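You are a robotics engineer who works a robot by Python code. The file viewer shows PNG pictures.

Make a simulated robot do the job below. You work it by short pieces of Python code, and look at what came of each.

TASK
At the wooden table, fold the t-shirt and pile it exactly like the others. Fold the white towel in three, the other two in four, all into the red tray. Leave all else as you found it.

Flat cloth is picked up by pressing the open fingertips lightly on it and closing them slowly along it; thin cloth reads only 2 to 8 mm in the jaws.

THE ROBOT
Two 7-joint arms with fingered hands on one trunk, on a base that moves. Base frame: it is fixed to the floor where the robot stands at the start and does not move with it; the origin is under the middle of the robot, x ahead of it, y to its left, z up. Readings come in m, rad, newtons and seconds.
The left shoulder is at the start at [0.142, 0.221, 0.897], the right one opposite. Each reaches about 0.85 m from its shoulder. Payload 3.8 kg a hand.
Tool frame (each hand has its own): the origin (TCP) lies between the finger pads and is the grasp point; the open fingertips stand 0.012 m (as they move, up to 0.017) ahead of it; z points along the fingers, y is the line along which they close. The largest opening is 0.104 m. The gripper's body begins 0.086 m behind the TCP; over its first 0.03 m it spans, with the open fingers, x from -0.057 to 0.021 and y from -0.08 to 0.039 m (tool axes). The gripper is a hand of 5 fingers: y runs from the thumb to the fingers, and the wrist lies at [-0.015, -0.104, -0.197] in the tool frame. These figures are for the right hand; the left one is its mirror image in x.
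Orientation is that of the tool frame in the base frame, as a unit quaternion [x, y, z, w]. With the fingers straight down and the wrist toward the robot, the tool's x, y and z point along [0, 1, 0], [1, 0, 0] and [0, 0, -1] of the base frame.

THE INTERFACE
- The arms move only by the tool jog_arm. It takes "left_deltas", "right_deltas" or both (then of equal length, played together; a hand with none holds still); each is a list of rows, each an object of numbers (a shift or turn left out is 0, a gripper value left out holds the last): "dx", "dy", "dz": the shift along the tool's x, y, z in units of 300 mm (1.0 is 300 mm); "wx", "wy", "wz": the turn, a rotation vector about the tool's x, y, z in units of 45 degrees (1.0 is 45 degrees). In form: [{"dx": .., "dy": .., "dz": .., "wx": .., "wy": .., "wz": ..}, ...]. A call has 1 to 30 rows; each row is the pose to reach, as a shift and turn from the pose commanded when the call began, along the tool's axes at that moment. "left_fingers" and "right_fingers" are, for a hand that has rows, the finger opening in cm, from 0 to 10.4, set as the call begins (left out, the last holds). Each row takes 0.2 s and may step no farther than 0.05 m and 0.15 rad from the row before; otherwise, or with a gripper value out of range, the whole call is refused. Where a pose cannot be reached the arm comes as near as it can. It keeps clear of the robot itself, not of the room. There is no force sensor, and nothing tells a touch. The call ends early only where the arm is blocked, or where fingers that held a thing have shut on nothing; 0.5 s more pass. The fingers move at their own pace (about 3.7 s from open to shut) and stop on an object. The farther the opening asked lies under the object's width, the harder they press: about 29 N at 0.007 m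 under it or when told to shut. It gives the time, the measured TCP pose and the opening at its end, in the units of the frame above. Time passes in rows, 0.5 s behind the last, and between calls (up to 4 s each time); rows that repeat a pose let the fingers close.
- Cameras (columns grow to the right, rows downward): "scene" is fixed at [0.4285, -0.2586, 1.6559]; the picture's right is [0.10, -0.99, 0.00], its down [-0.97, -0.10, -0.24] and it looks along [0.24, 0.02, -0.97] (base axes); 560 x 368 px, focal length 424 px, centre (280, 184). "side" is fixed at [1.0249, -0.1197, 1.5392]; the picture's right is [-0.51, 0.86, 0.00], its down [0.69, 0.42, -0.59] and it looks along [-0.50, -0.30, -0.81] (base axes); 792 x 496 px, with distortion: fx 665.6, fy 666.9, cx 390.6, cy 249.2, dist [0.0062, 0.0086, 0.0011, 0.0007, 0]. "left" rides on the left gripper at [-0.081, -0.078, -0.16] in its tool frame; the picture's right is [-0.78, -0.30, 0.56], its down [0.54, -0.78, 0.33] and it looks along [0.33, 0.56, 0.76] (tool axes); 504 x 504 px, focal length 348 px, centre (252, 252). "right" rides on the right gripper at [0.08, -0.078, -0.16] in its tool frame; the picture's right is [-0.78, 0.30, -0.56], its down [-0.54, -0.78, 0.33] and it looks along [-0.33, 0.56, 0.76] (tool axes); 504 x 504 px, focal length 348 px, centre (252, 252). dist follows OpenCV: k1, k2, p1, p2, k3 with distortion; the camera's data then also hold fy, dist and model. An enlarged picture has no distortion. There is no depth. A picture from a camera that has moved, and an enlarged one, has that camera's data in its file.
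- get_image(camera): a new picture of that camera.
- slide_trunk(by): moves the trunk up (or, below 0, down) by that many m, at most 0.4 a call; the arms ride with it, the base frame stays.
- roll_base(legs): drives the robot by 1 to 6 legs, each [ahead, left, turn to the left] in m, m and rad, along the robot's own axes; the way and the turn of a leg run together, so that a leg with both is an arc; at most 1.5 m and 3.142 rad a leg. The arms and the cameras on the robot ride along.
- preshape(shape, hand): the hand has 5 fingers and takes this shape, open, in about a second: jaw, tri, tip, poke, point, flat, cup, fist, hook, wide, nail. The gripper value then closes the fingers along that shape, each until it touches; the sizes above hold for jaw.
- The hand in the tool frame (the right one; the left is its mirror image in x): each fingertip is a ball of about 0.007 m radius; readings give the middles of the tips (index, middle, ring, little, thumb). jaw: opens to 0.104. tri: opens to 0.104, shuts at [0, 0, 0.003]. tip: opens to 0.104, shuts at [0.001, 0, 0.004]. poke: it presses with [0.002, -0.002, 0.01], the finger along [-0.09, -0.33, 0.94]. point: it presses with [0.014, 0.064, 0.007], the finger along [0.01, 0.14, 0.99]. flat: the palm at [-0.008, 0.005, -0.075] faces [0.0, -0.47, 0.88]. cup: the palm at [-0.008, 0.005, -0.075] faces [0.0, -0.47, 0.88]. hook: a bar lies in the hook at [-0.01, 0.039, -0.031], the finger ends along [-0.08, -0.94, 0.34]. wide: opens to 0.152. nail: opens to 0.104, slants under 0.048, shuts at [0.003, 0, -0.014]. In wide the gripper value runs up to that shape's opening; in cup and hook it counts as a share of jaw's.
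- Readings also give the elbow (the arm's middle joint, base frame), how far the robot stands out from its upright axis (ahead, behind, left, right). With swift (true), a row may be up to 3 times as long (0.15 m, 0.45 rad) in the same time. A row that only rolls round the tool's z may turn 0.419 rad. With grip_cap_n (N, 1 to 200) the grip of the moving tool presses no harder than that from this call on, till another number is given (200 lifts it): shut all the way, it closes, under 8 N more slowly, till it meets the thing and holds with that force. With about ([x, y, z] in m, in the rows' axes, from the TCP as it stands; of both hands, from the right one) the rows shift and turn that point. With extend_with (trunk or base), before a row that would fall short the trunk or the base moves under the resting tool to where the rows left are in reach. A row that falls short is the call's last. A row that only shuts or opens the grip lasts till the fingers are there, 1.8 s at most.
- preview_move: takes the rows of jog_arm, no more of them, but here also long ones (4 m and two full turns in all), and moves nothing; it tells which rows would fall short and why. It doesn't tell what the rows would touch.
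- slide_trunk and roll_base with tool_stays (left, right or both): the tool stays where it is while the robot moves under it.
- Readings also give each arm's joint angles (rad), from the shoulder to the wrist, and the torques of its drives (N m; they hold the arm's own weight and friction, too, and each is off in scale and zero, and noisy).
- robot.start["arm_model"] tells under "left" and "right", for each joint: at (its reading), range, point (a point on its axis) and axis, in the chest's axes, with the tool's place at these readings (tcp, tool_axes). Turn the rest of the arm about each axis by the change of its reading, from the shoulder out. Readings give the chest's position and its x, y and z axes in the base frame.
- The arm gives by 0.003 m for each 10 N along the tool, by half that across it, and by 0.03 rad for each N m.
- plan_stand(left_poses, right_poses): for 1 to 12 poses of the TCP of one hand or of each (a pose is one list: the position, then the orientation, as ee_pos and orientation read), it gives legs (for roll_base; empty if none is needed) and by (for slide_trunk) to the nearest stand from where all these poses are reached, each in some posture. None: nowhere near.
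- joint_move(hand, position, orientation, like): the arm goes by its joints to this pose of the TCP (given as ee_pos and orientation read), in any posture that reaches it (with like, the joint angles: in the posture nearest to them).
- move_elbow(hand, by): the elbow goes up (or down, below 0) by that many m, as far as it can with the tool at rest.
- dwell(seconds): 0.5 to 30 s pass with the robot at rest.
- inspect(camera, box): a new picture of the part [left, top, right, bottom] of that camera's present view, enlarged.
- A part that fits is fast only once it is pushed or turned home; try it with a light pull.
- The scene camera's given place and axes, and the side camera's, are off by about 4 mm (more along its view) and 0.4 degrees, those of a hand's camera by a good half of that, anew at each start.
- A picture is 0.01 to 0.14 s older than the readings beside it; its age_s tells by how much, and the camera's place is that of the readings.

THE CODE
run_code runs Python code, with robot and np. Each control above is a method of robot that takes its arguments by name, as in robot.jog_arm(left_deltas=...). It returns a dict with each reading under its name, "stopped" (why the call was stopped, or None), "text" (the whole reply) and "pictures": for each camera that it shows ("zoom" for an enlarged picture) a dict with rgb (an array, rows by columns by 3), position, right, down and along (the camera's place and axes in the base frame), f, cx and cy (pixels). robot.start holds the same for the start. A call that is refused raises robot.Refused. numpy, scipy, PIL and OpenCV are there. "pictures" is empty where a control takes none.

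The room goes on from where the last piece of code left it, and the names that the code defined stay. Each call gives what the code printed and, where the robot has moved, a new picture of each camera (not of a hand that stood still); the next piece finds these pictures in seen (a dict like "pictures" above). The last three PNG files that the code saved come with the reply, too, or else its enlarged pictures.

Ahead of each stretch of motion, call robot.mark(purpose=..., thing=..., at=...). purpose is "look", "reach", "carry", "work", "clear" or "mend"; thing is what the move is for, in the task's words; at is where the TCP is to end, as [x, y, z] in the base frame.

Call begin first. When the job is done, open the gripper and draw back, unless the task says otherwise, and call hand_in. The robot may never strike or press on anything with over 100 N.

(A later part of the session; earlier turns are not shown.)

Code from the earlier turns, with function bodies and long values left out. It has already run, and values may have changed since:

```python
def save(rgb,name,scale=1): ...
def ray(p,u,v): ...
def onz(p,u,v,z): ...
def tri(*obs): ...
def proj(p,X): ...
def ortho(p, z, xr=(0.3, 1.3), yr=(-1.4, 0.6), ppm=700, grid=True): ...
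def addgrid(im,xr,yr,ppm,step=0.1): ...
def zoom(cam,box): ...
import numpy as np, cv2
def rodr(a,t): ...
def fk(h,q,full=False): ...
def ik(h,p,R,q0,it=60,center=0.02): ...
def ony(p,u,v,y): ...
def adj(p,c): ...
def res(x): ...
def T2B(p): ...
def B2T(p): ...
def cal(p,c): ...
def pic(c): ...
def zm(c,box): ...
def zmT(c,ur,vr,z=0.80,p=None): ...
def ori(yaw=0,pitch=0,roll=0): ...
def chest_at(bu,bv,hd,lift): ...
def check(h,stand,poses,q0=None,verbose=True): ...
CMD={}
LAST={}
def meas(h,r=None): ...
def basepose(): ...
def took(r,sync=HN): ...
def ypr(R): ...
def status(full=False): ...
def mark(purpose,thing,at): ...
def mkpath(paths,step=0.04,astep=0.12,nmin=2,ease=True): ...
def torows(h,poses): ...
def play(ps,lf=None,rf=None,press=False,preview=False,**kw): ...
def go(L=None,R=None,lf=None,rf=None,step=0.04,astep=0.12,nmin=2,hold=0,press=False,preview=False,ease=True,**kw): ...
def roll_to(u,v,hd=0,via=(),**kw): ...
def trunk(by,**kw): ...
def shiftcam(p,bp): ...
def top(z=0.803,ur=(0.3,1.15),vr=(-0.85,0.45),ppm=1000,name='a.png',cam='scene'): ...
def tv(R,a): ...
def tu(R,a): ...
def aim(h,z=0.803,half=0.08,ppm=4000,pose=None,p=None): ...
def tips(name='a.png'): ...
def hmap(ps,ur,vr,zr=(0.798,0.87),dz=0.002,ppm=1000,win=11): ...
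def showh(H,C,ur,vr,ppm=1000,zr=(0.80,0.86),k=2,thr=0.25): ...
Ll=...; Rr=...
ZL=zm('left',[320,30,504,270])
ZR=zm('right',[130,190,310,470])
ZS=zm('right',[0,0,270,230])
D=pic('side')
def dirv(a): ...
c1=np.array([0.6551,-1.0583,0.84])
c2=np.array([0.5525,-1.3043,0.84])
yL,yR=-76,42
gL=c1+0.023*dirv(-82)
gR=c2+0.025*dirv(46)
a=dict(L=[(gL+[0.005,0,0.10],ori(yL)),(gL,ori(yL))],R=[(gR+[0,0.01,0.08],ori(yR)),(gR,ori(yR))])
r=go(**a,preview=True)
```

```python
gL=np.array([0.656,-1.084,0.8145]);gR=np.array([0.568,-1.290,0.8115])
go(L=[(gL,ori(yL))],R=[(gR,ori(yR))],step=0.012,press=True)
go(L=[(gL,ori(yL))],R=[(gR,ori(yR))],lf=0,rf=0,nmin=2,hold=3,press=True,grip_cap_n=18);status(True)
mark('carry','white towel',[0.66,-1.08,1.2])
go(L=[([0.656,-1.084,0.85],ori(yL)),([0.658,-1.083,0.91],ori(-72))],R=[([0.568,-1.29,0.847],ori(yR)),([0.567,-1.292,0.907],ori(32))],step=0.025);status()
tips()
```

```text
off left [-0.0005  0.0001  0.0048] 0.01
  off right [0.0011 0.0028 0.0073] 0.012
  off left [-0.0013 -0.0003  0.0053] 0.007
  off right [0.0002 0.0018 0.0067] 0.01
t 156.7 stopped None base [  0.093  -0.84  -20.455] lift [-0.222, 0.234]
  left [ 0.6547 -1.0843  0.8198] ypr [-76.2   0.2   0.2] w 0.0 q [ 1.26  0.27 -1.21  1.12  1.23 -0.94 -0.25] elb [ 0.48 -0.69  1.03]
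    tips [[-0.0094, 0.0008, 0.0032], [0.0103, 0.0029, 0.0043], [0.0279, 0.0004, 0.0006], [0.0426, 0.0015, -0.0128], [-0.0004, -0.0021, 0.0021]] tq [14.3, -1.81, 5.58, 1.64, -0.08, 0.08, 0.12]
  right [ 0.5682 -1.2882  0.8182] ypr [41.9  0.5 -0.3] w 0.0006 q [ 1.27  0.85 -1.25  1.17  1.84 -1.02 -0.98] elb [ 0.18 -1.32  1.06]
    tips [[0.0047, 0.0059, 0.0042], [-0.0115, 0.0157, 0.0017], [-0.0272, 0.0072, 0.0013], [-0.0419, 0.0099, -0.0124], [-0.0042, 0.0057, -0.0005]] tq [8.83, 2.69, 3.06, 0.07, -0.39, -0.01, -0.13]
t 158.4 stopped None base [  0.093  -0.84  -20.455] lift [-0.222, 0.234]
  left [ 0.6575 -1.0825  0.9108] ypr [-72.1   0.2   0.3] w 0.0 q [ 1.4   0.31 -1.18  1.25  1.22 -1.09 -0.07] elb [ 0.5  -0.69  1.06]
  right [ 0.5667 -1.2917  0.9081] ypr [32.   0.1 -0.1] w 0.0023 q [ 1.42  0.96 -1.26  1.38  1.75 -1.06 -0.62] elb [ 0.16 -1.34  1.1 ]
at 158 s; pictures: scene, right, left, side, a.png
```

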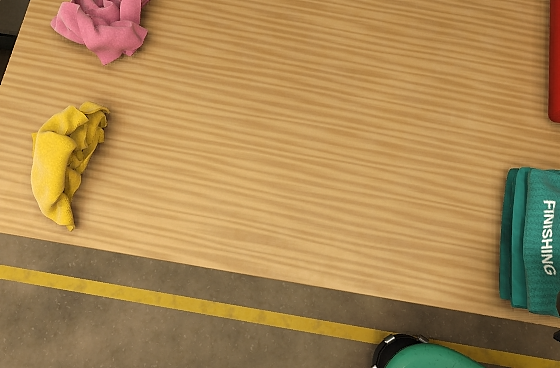

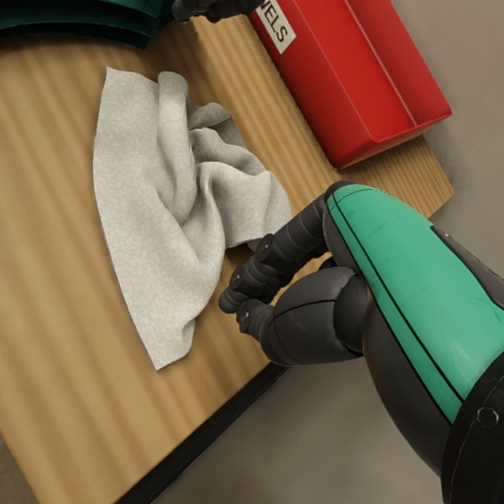

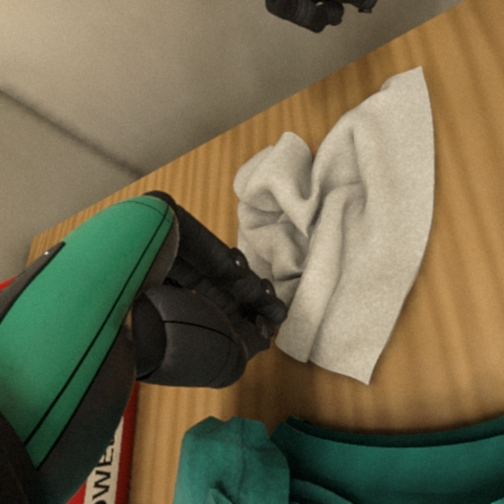

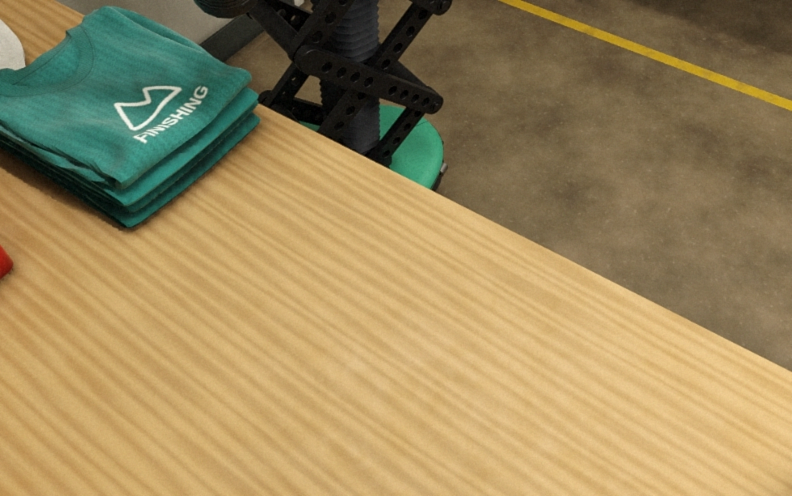

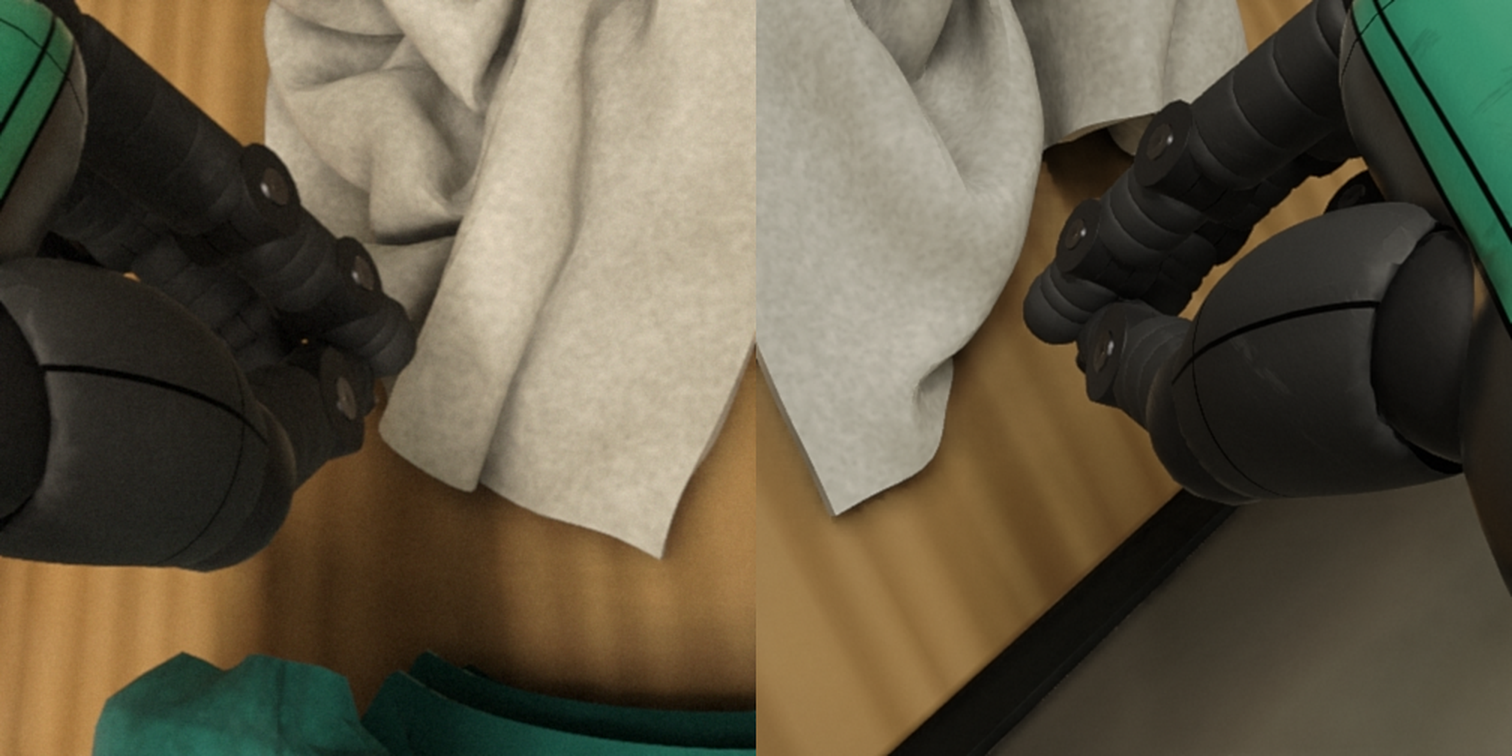

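```python
Ll=pic('left');Rr=pic('right')
c1,e1=tri((Ll,370,385),(Rr,107,66));c2,e2=tri((Ll,421,66),(Rr,156,371));print(c1,e1,c2,e2)
save(np.hstack([ortho(Ll,0.807,(0.5,0.8),(-1.36,-1.0),2400),ortho(Rr,0.807,(0.5,0.8),(-1.36,-1.0),2400)]),'a.png')
```

```text
[ 0.6401 -1.0523  0.8062] [0.0001, 0.0001] [ 0.5454 -1.3058  0.8048] [0.0021, 0.0021]
at 158 s; pictures: a.png
```

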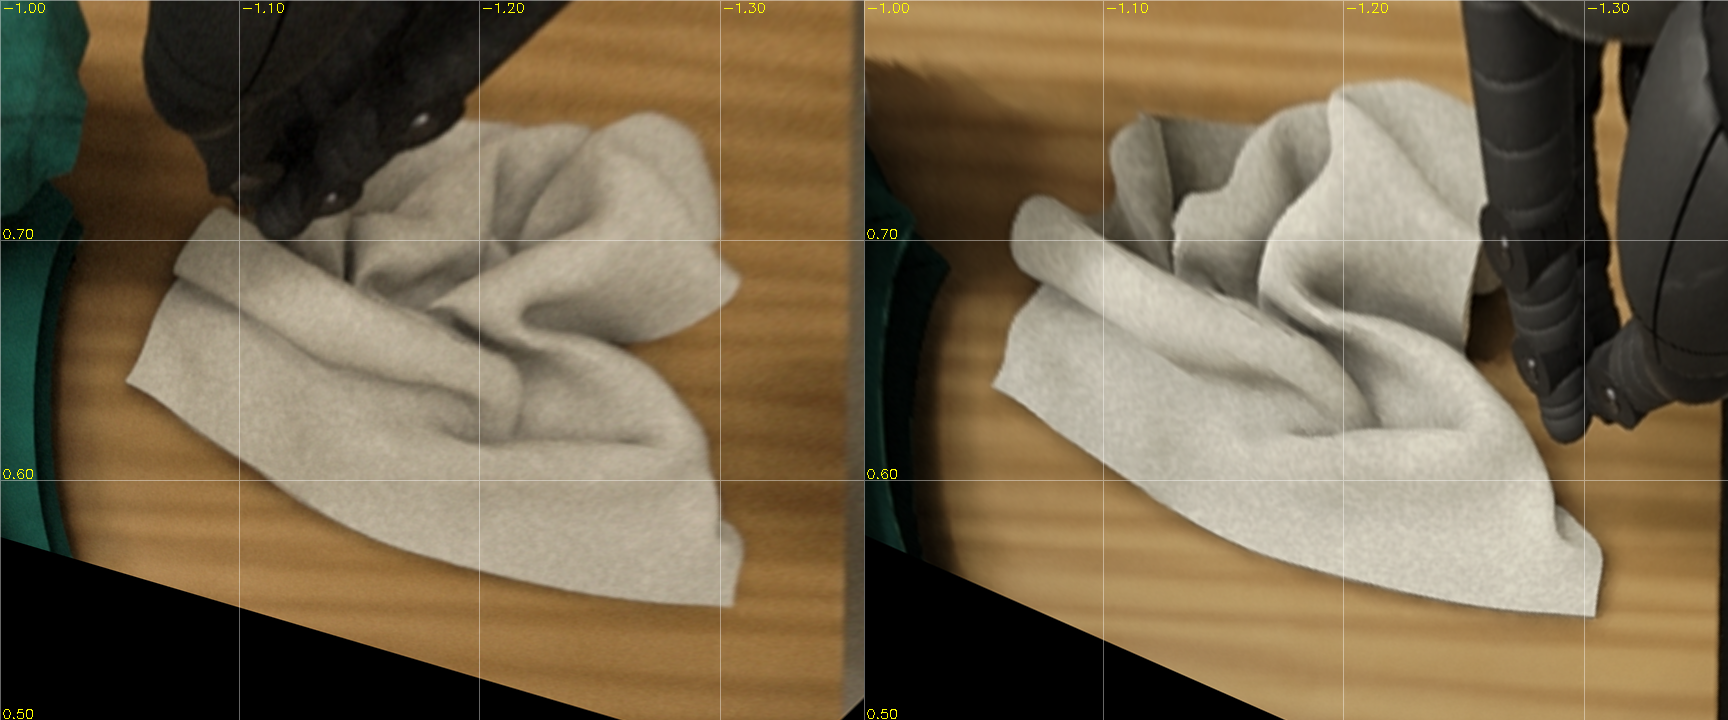

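```python
def pinch(specs,op,z0=0.03,cap=20,look='b.png',hover=True,still='fingers'):
    "specs {hand:(tcp,R)}; close with the named side standing still"
    K={'left':'L','right':'R'};F={'left':'lf','right':'rf'}
    up=np.array([0,0,z0])
    go(**{K[h]:([(p+up,R)] if hover else [])+[(p,R)] for h,(p,R) in specs.items()},**{F[h]:op for h in specs},step=0.022,press=True)
    if look: save(np.hstack([aim(h,0.806) for h in specs]),look)
    st=still if isinstance(still,dict) else {h:still for h in specs}
    w={}
    for h,(p,R) in specs.items():
        y=R[:,1].copy();y[2]=0;y/=np.linalg.norm(y);s={'fingers':1,'thumb':-1,None:0}[st[h]]
        w[K[h]]=[(p+s*y*op/200*0.9,R)]
    go(**w,**{F[h]:0 for h in specs},nmin=int(round(op/2.8/0.2)),ease=False,hold=1,press=True,grip_cap_n=cap)
    for h in specs: print(h,'w',LAST[h+'_width'],'tips y',[round(t[1],4) for t in LAST[h+'_fingertips']])
c1[2]=0.8155;c2[2]=0.814
mark('mend','white towel',c1)
yL,yR=-72,48
gL=c1+0.043*dirv(-76);gR=c2+0.043*dirv(47)
pinch({'left':(gL,ori(yL,3)),'right':(gR,ori(yR,3))},4.5);tips()
```

```text
off left [ 0.0001 -0.0007  0.0052] 0.009
  off right [0.0004 0.0007 0.0045] 0.011
  off left [ 0.0004 -0.0021  0.0063] 0.012
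  off right [0.0004 0.001  0.0054] 0.008
left w 0.0 tips y [0.0041, 0.0032, 0.0019, 0.002, -0.0146]
right w 0.0 tips y [0.0027, 0.0087, 0.0006, 0.0015, -0.0128]
at 163 s; pictures: scene, right, left, side, b.png, a.png
```

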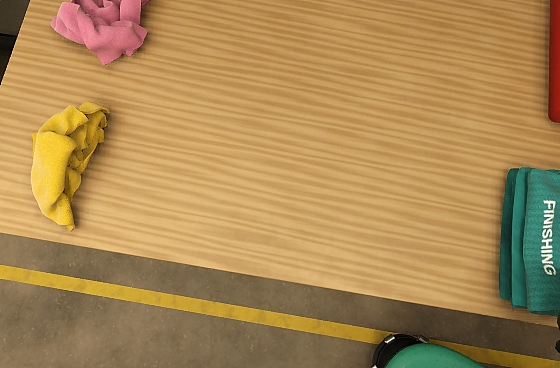

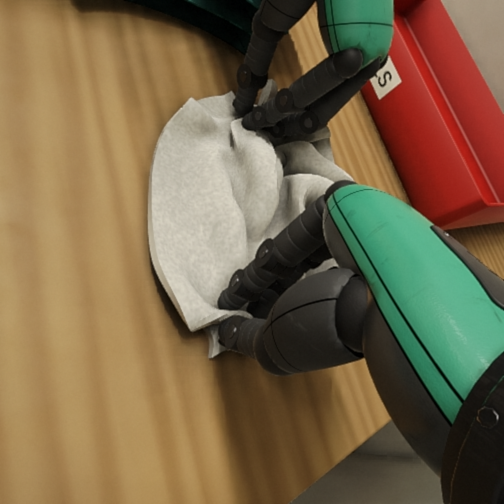

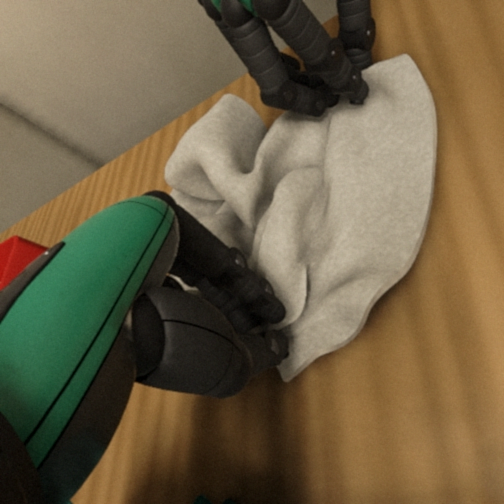

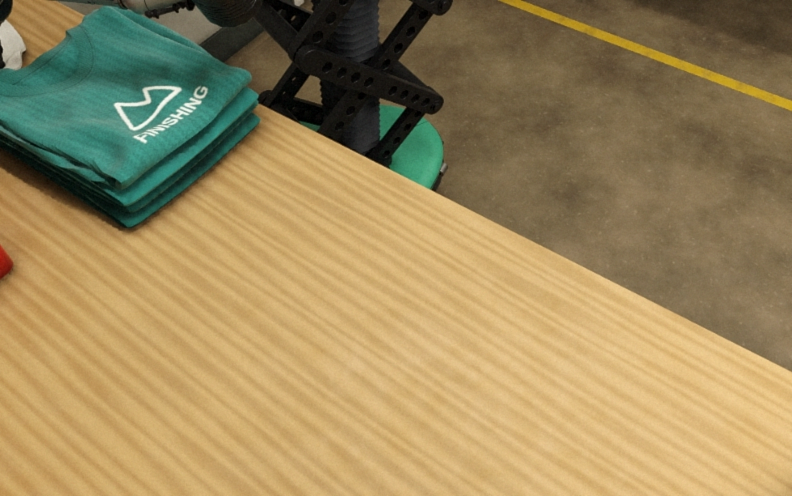

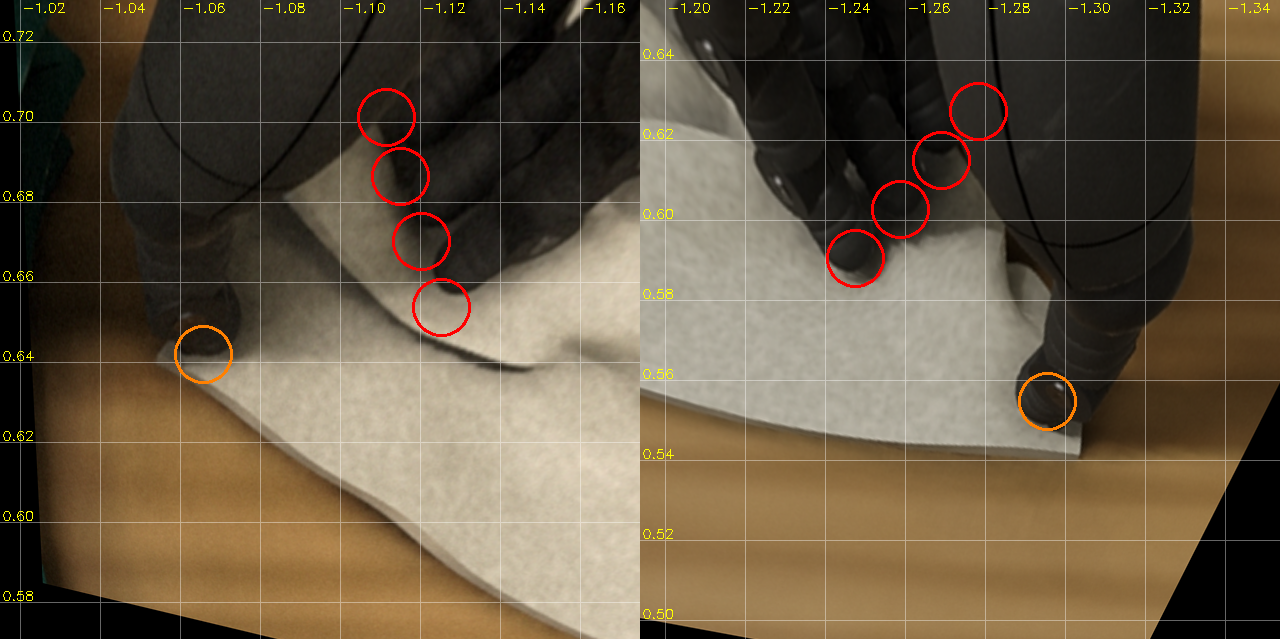

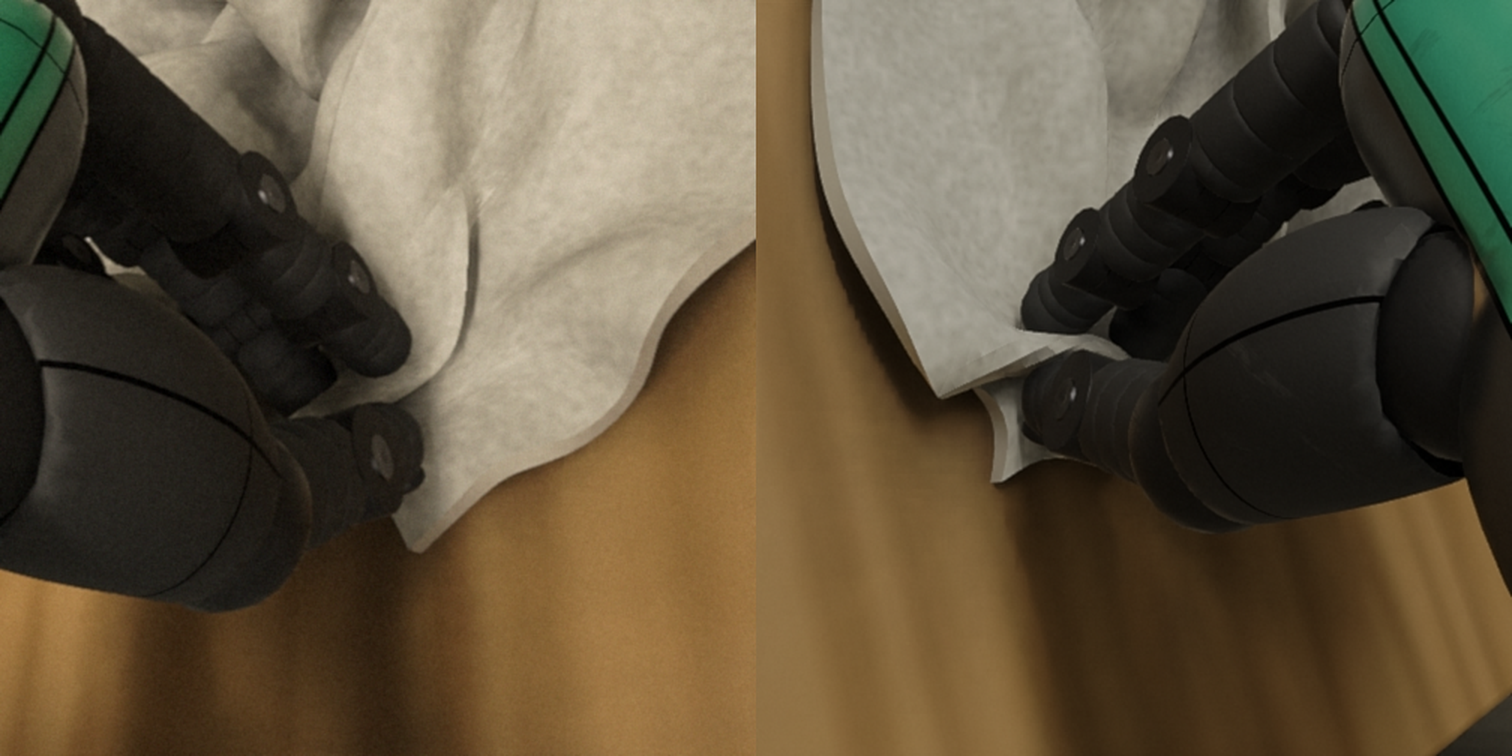

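```python
mark('carry','white towel',[0.66,-1.10,1.05])
pl,Rl=CMD['left'];pr,Rr_=CMD['right']
go(L=[(pl+[0,0,0.04],Rl),([0.665,-1.095,0.98],ori(-68))],R=[(pr+[0,0,0.04],Rr_),([0.575,-1.28,0.98],ori(30))],step=0.03);status()
tips()
```

```text
t 164.6 stopped None base [  0.093  -0.84  -20.455] lift [-0.222, 0.234]
  left [ 0.6648 -1.0962  0.98  ] ypr [-68.   -0.   -0.1] w 0.0 q [ 1.52  0.25 -1.15  1.19  1.24 -1.19  0.02] elb [ 0.5  -0.71  1.1 ]
  right [ 0.575  -1.2797  0.9794] ypr [29.9 -0.1  0.2] w 0.0 q [ 1.56  0.94 -1.25  1.39  1.74 -1.17 -0.49] elb [ 0.17 -1.34  1.12]
at 165 s; pictures: scene, right, left, side, a.png
```

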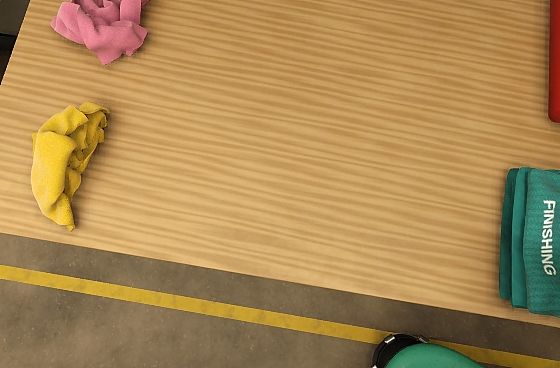

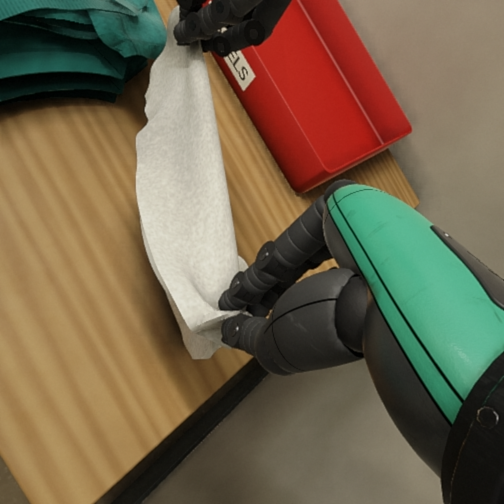

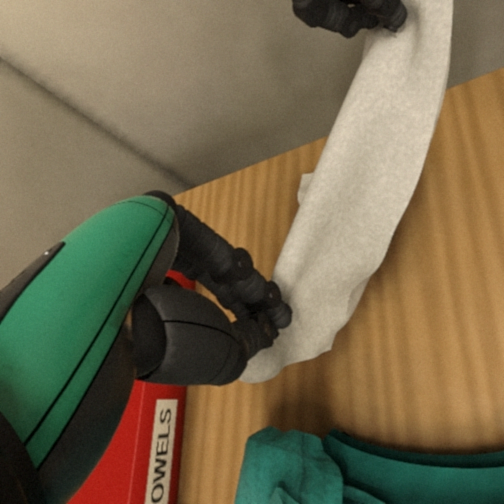

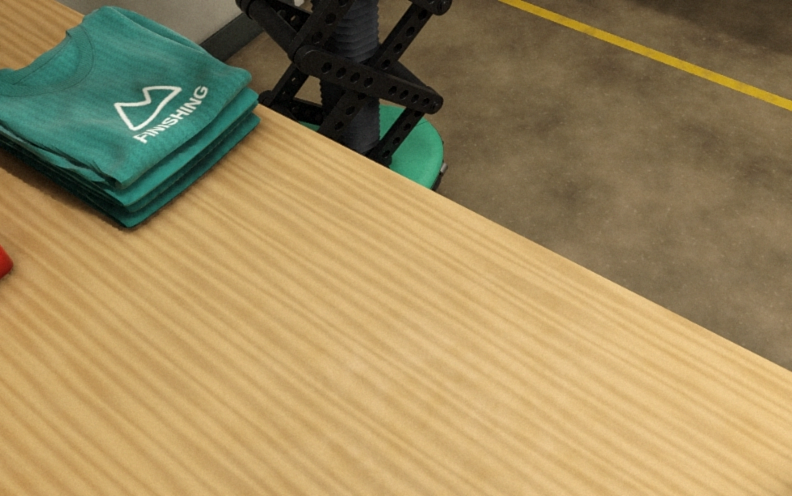

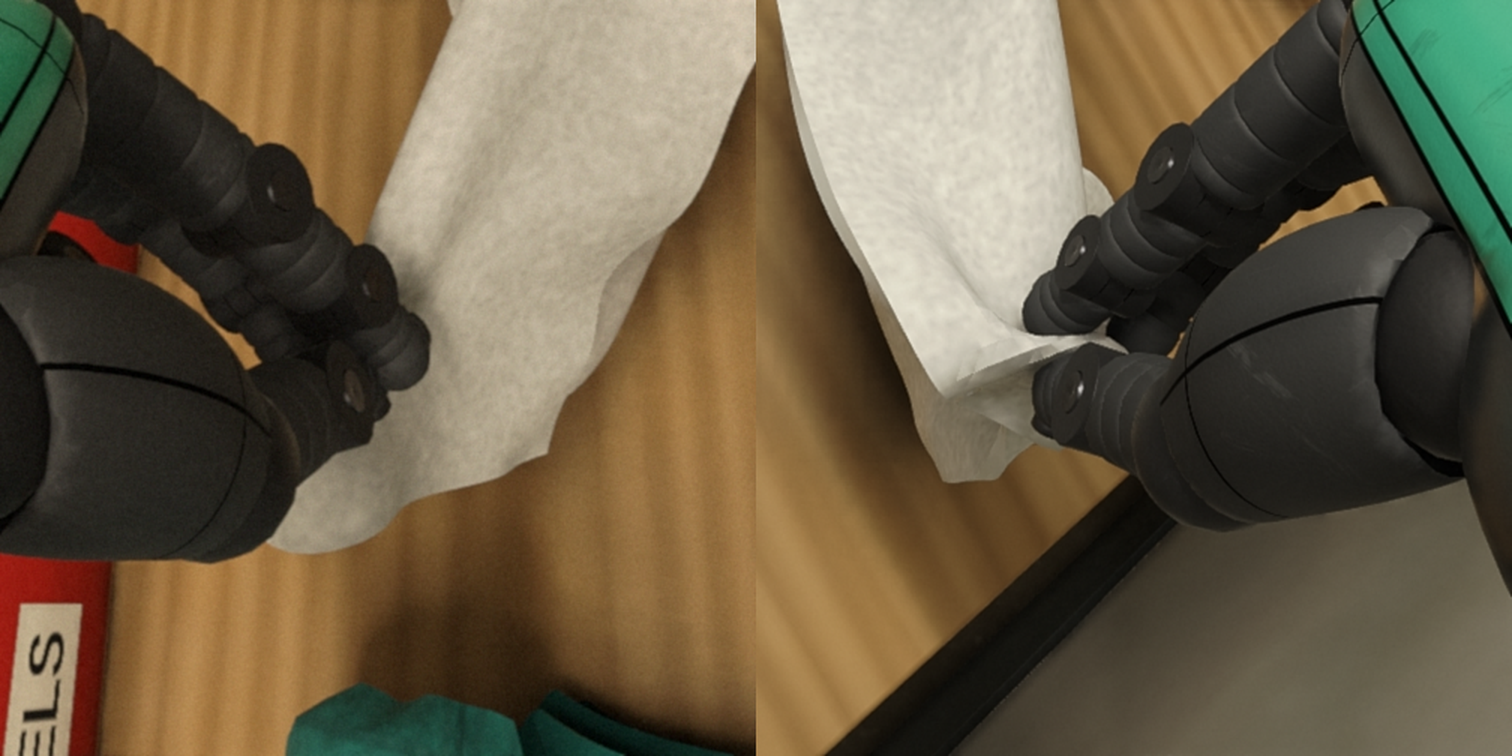

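```python
import inspect as _i
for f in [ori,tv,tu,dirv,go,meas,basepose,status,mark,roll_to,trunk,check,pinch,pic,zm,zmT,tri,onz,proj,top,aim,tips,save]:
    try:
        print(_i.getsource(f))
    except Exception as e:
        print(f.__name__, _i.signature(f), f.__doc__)
status(True)
```

```text
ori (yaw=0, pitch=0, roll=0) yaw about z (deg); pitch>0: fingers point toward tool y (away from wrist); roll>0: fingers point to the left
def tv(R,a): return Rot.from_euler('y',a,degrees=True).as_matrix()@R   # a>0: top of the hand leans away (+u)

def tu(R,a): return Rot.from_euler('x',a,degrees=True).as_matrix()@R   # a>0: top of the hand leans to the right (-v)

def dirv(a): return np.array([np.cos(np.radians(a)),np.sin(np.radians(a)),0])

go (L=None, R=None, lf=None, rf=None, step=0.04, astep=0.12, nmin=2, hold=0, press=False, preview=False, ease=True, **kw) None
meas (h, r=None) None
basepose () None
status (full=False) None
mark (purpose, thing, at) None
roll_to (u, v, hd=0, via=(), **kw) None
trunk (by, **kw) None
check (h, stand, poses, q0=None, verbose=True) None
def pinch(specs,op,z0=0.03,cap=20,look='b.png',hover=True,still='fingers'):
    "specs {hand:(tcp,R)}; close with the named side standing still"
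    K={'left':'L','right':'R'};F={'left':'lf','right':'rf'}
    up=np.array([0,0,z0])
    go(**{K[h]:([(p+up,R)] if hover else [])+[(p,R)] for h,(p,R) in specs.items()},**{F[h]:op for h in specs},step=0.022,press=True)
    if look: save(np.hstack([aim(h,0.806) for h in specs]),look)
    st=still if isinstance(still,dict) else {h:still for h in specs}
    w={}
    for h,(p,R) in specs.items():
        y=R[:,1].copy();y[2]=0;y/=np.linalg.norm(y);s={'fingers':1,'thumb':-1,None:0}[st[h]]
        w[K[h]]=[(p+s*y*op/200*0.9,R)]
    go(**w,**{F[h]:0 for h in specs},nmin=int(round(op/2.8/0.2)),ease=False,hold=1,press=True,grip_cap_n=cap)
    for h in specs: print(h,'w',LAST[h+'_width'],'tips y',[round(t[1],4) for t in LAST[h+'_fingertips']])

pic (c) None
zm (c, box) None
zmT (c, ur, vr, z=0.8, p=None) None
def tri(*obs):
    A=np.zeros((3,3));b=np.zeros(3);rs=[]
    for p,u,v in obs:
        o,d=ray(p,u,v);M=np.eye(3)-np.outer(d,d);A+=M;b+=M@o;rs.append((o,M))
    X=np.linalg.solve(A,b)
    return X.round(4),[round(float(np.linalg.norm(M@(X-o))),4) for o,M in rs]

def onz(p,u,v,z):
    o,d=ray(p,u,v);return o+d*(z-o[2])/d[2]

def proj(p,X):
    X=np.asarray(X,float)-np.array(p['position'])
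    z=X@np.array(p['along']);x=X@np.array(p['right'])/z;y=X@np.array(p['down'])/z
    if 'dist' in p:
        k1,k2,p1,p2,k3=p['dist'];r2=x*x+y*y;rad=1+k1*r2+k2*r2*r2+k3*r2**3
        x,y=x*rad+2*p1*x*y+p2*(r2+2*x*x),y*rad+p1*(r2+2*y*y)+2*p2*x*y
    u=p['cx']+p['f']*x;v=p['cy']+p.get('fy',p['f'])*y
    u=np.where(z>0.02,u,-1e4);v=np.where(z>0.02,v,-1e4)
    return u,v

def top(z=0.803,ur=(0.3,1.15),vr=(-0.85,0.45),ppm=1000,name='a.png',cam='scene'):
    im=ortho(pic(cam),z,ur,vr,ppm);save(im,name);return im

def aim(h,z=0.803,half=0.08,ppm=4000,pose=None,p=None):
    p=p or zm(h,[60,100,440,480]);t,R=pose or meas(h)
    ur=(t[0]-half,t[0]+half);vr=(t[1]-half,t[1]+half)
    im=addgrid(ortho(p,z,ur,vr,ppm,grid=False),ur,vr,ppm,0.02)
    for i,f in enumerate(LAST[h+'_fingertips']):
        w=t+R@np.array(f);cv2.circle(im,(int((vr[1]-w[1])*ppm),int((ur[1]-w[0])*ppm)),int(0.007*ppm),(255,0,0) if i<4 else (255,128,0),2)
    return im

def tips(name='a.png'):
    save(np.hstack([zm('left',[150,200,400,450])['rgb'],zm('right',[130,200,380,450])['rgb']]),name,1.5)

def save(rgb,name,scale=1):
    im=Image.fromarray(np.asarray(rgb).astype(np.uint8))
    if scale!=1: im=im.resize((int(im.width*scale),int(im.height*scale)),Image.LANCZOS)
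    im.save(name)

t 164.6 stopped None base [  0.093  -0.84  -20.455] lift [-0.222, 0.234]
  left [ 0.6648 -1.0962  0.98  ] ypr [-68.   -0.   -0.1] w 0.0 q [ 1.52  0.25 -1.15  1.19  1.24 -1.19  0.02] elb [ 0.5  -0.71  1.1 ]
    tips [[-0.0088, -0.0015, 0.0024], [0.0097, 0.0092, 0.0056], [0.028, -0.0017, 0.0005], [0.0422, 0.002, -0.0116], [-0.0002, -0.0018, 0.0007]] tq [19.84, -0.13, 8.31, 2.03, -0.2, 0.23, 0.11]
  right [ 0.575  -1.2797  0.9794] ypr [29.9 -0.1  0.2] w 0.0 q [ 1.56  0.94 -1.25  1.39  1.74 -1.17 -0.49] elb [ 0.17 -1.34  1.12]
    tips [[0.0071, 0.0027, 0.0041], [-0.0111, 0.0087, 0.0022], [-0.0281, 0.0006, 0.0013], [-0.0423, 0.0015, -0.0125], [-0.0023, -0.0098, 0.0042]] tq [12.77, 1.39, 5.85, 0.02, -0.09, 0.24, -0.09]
at 165 s; pictures: none, as the robot has not moved
```

```python
ps={c:pic(c) for c in ['scene','side','left','right']}
save(ps['scene']['rgb'],'a.png',1.8);save(ps['side']['rgb'],'b.png',1.4)
save(np.hstack([ps['left']['rgb'],ps['right']['rgb']]),'c.png',1.3)
import dis
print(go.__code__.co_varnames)
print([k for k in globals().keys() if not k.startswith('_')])
```

```text
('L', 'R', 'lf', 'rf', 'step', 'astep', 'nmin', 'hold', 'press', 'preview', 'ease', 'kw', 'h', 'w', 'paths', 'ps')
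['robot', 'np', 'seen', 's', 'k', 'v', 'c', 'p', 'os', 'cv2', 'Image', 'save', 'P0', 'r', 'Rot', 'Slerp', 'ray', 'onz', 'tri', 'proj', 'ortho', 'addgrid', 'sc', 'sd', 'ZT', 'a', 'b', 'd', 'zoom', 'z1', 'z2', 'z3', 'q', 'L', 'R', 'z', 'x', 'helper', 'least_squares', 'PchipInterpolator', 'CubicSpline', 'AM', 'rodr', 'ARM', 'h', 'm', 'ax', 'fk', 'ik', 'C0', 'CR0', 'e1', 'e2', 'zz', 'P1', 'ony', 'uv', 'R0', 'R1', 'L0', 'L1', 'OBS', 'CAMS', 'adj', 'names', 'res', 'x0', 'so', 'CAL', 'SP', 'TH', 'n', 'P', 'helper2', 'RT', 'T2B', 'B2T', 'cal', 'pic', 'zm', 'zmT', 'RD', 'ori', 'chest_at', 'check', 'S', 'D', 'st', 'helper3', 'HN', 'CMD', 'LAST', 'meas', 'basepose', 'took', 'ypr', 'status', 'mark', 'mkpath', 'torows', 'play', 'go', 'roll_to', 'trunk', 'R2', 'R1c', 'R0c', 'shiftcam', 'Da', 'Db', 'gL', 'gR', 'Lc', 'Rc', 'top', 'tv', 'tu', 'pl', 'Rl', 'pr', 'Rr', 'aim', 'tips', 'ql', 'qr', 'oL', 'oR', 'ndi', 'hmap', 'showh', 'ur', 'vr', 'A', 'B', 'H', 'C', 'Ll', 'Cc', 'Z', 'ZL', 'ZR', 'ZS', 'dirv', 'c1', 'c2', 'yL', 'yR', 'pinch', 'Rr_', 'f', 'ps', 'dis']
at 165 s; pictures: a.png, b.png, c.png
```

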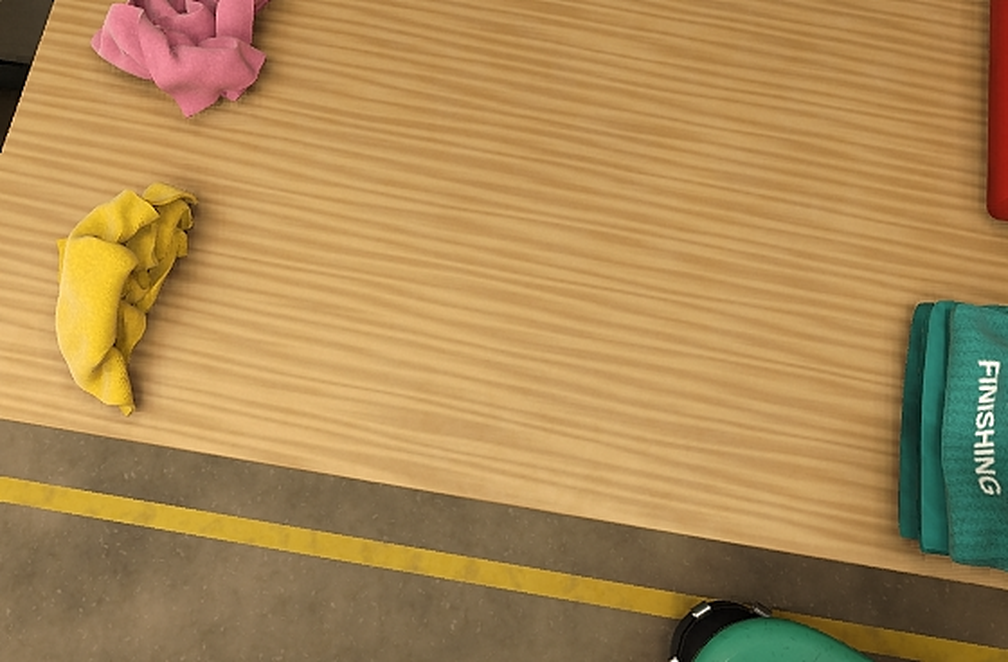

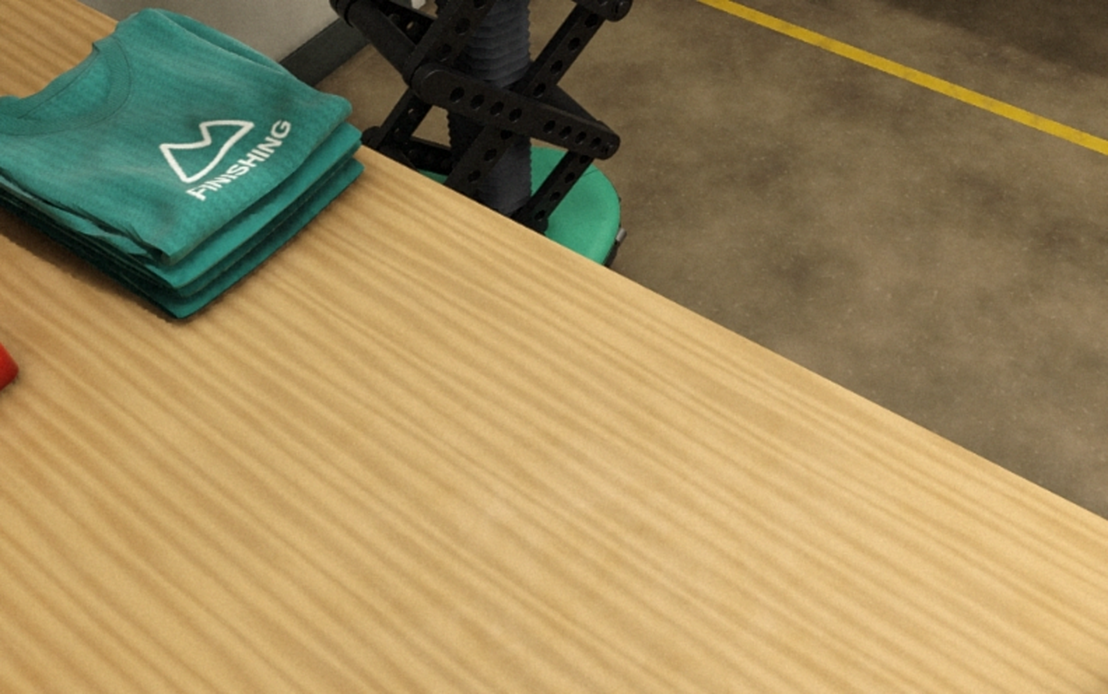

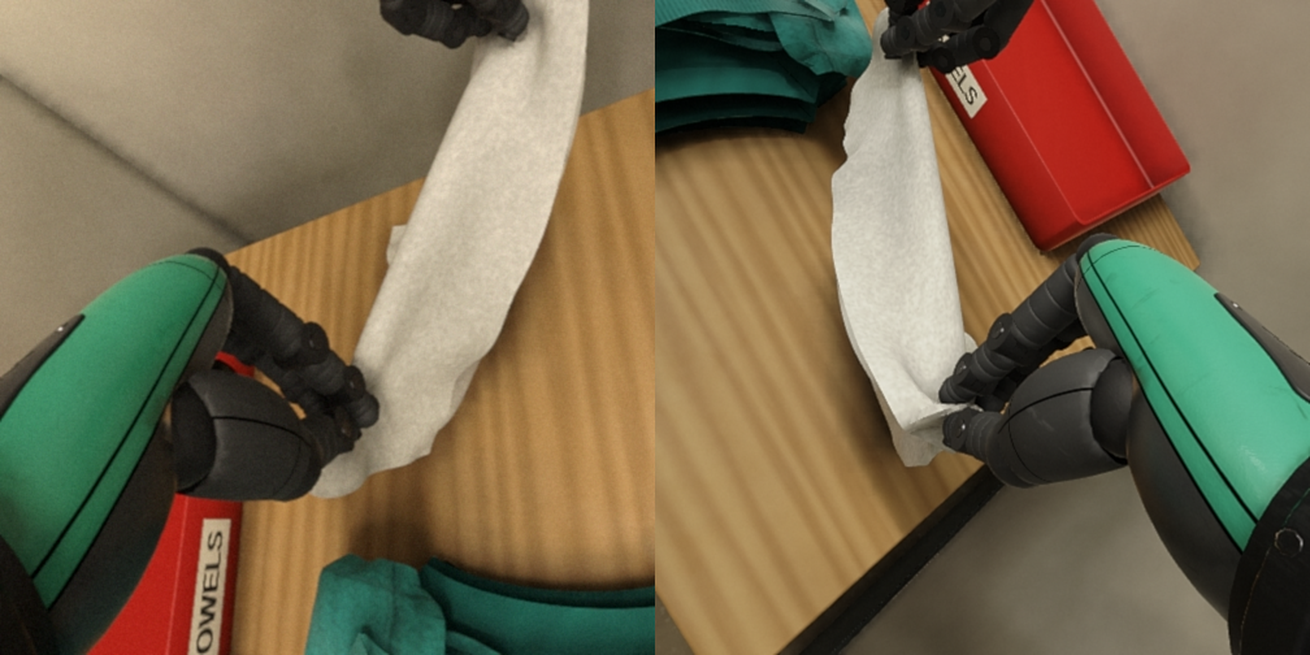

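```python
zl=zm('left',[180,230,380,430]);zr=zm('right',[100,0,300,200])
save(np.hstack([zl['rgb'],zr['rgb']]),'a.png',1.3)
print(zl['rgb'].shape)
zl2=zm('left',[280,0,500,220]);zr2=zm('right',[130,220,330,420])
save(np.hstack([cv2.resize(zl2['rgb'],(600,600)),cv2.resize(zr2['rgb'],(600,600))]),'b.png',1.2)
```

```text
(504, 504, 3)
at 165 s; pictures: a.png, b.png
```

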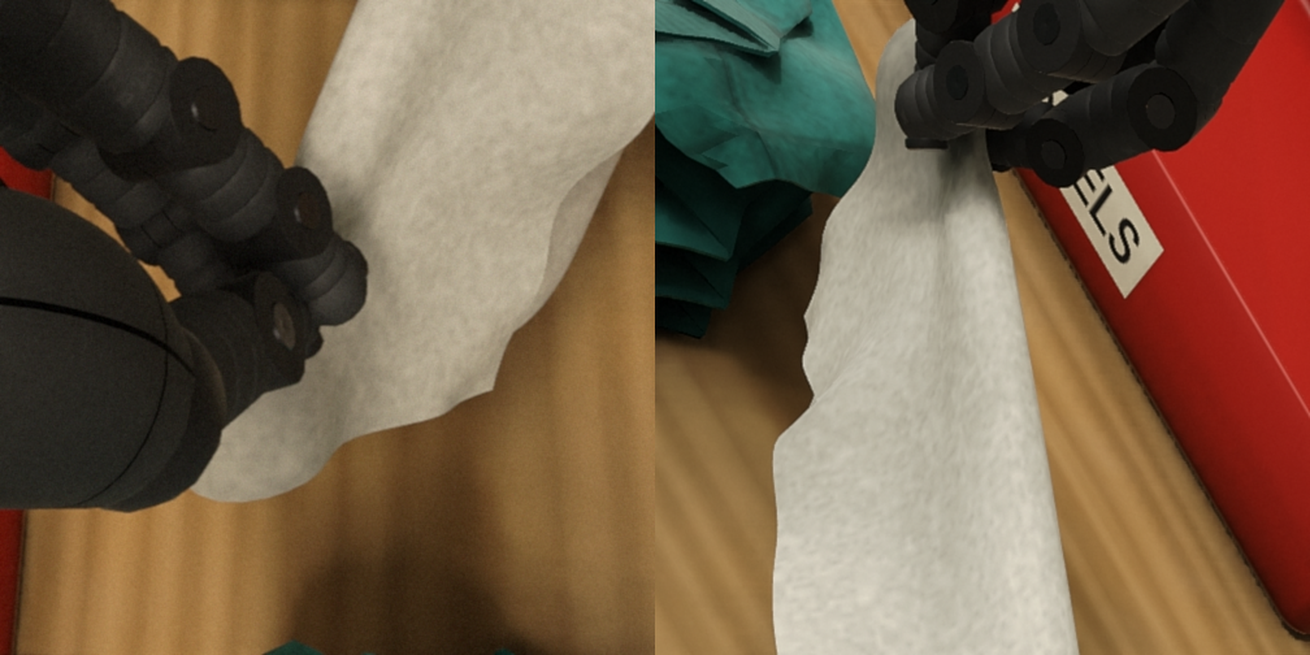

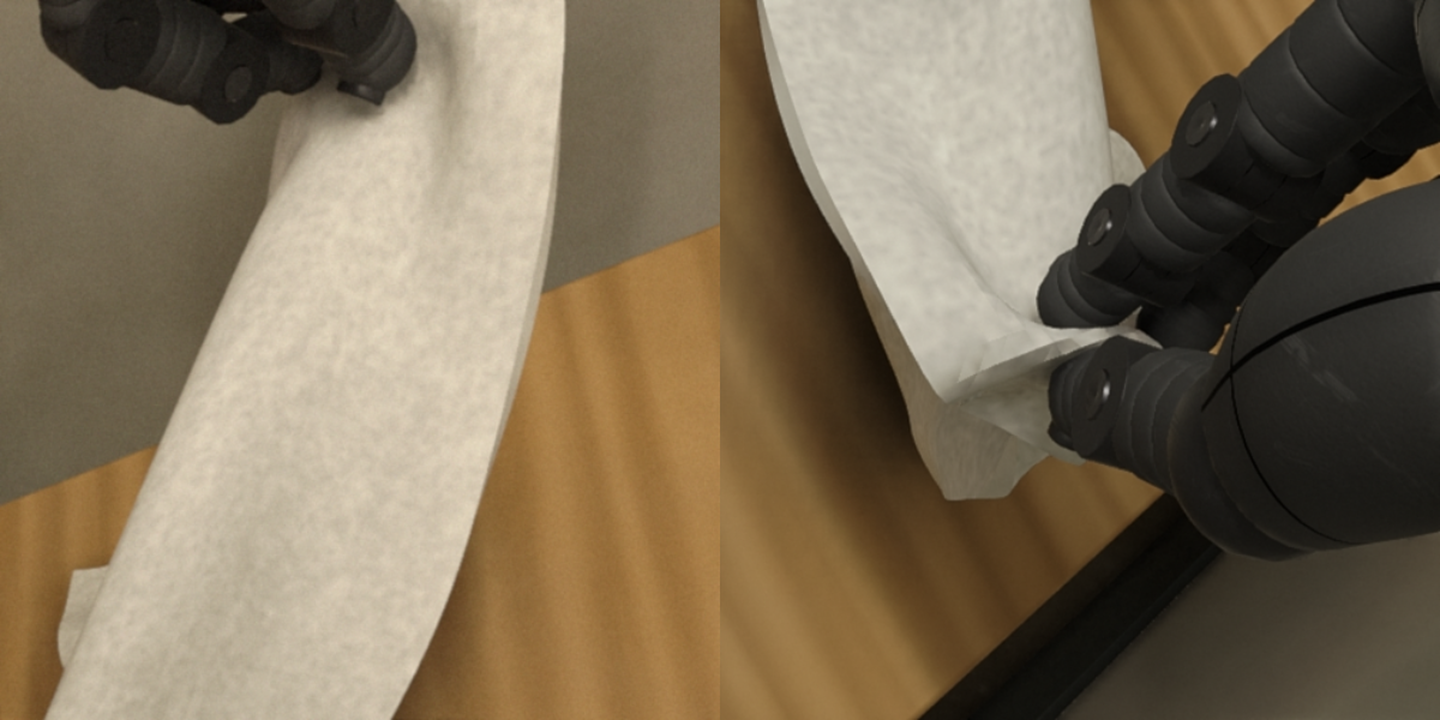

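```python
print(tri((zl,240/1.3,500/1.3),(zr,(905-655)/1.3,22/1.3)))
print(tri((zl,493/1.3,390/1.3),(zr,(775-655)/1.3,442/1.3)))
print(tri((zl,493/1.3,390/1.3),(zr,(805-655)/1.3,320/1.3)))
print(tri((zl,345/1.3,442/1.3),(zr,(872-655)/1.3,160/1.3)))
# stereo check by ortho at several heights
ims=[]
for z in [0.85,0.93,0.96]:
    a=ortho(ps['left'],z,(0.45,0.80),(-1.38,-1.0),1200,grid=False);b=ortho(ps['right'],z,(0.45,0.80),(-1.38,-1.0),1200,grid=False)
    ims.append(np.vstack([addgrid(a,(0.45,0.80),(-1.38,-1.0),1200,0.05),addgrid(b,(0.45,0.80),(-1.38,-1.0),1200,0.05)]))
save(np.hstack(ims),'a.png')
```

```text
(array([ 0.6819, -1.065 ,  0.9637]), [0.0018, 0.0018])
(array([ 0.6785, -1.0944,  0.8404]), [0.0075, 0.0075])
(array([ 0.6637, -1.09  ,  0.8942]), [0.0008, 0.0008])
(array([ 0.6775, -1.0765,  0.9347]), [0.0015, 0.0015])
at 165 s; pictures: a.png
```

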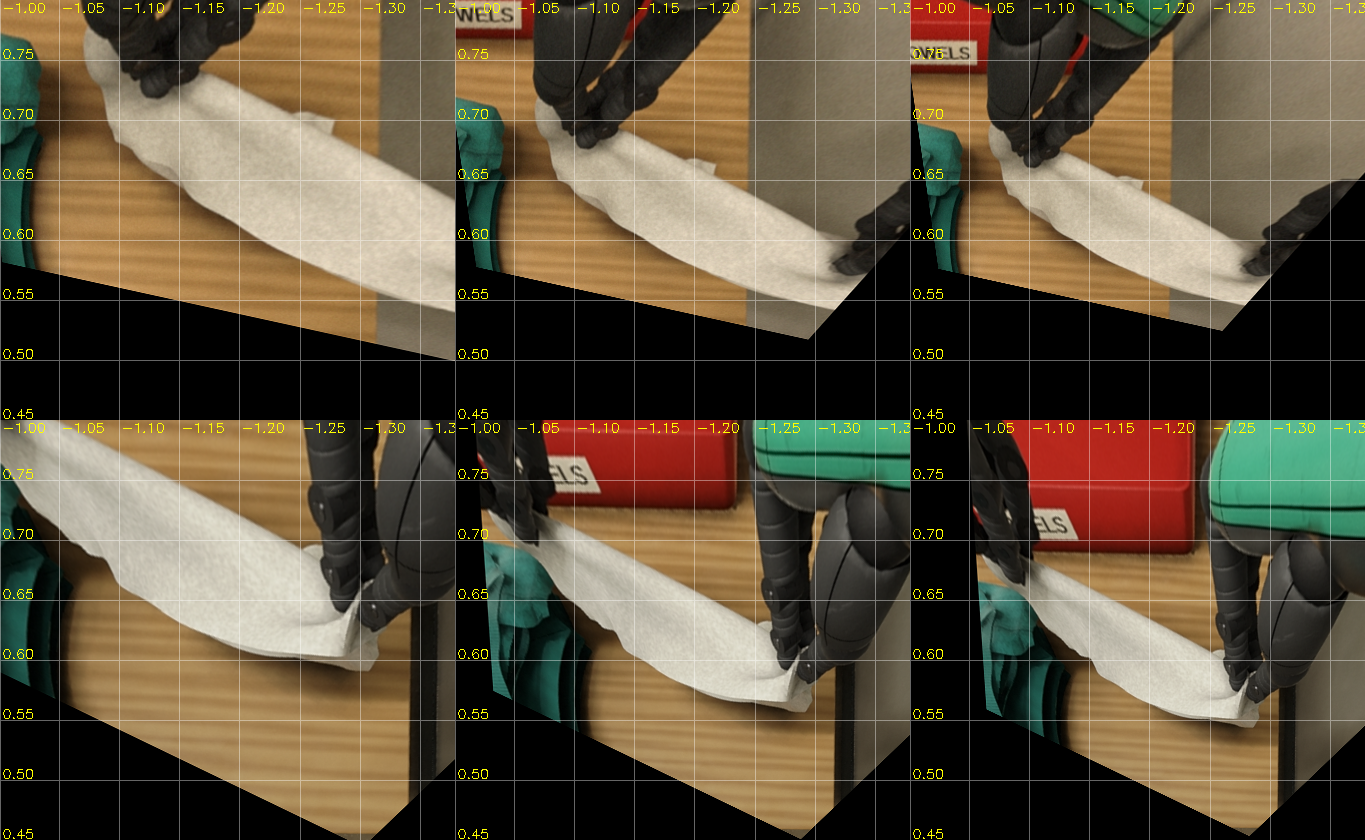

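```python
mark('carry','white towel',[0.62,-1.19,1.20])
trunk(0.22)
status()
ps={c:pic(c) for c in ['scene','side','left','right']}
save(np.hstack([ps['left']['rgb'],ps['right']['rgb']]),'c.png',1.3)
```

```text
t 168.5 stopped None base [  0.093  -0.84  -20.455] lift [-0.442, 0.014]
  left [ 0.6658 -1.0959  1.198 ] ypr [-67.9   0.1  -0.1] w 0.0 q [ 1.25  0.01 -0.74  0.89  0.91 -1.3  -0.24] elb [ 0.44 -0.75  1.3 ]
  right [ 0.5748 -1.2804  1.1979] ypr [30.2 -0.2  0. ] w 0.0 q [ 1.15  0.65 -0.69  1.14  1.35 -1.41 -0.61] elb [ 0.18 -1.28  1.29]
at 169 s; pictures: scene, right, left, side, c.png
```

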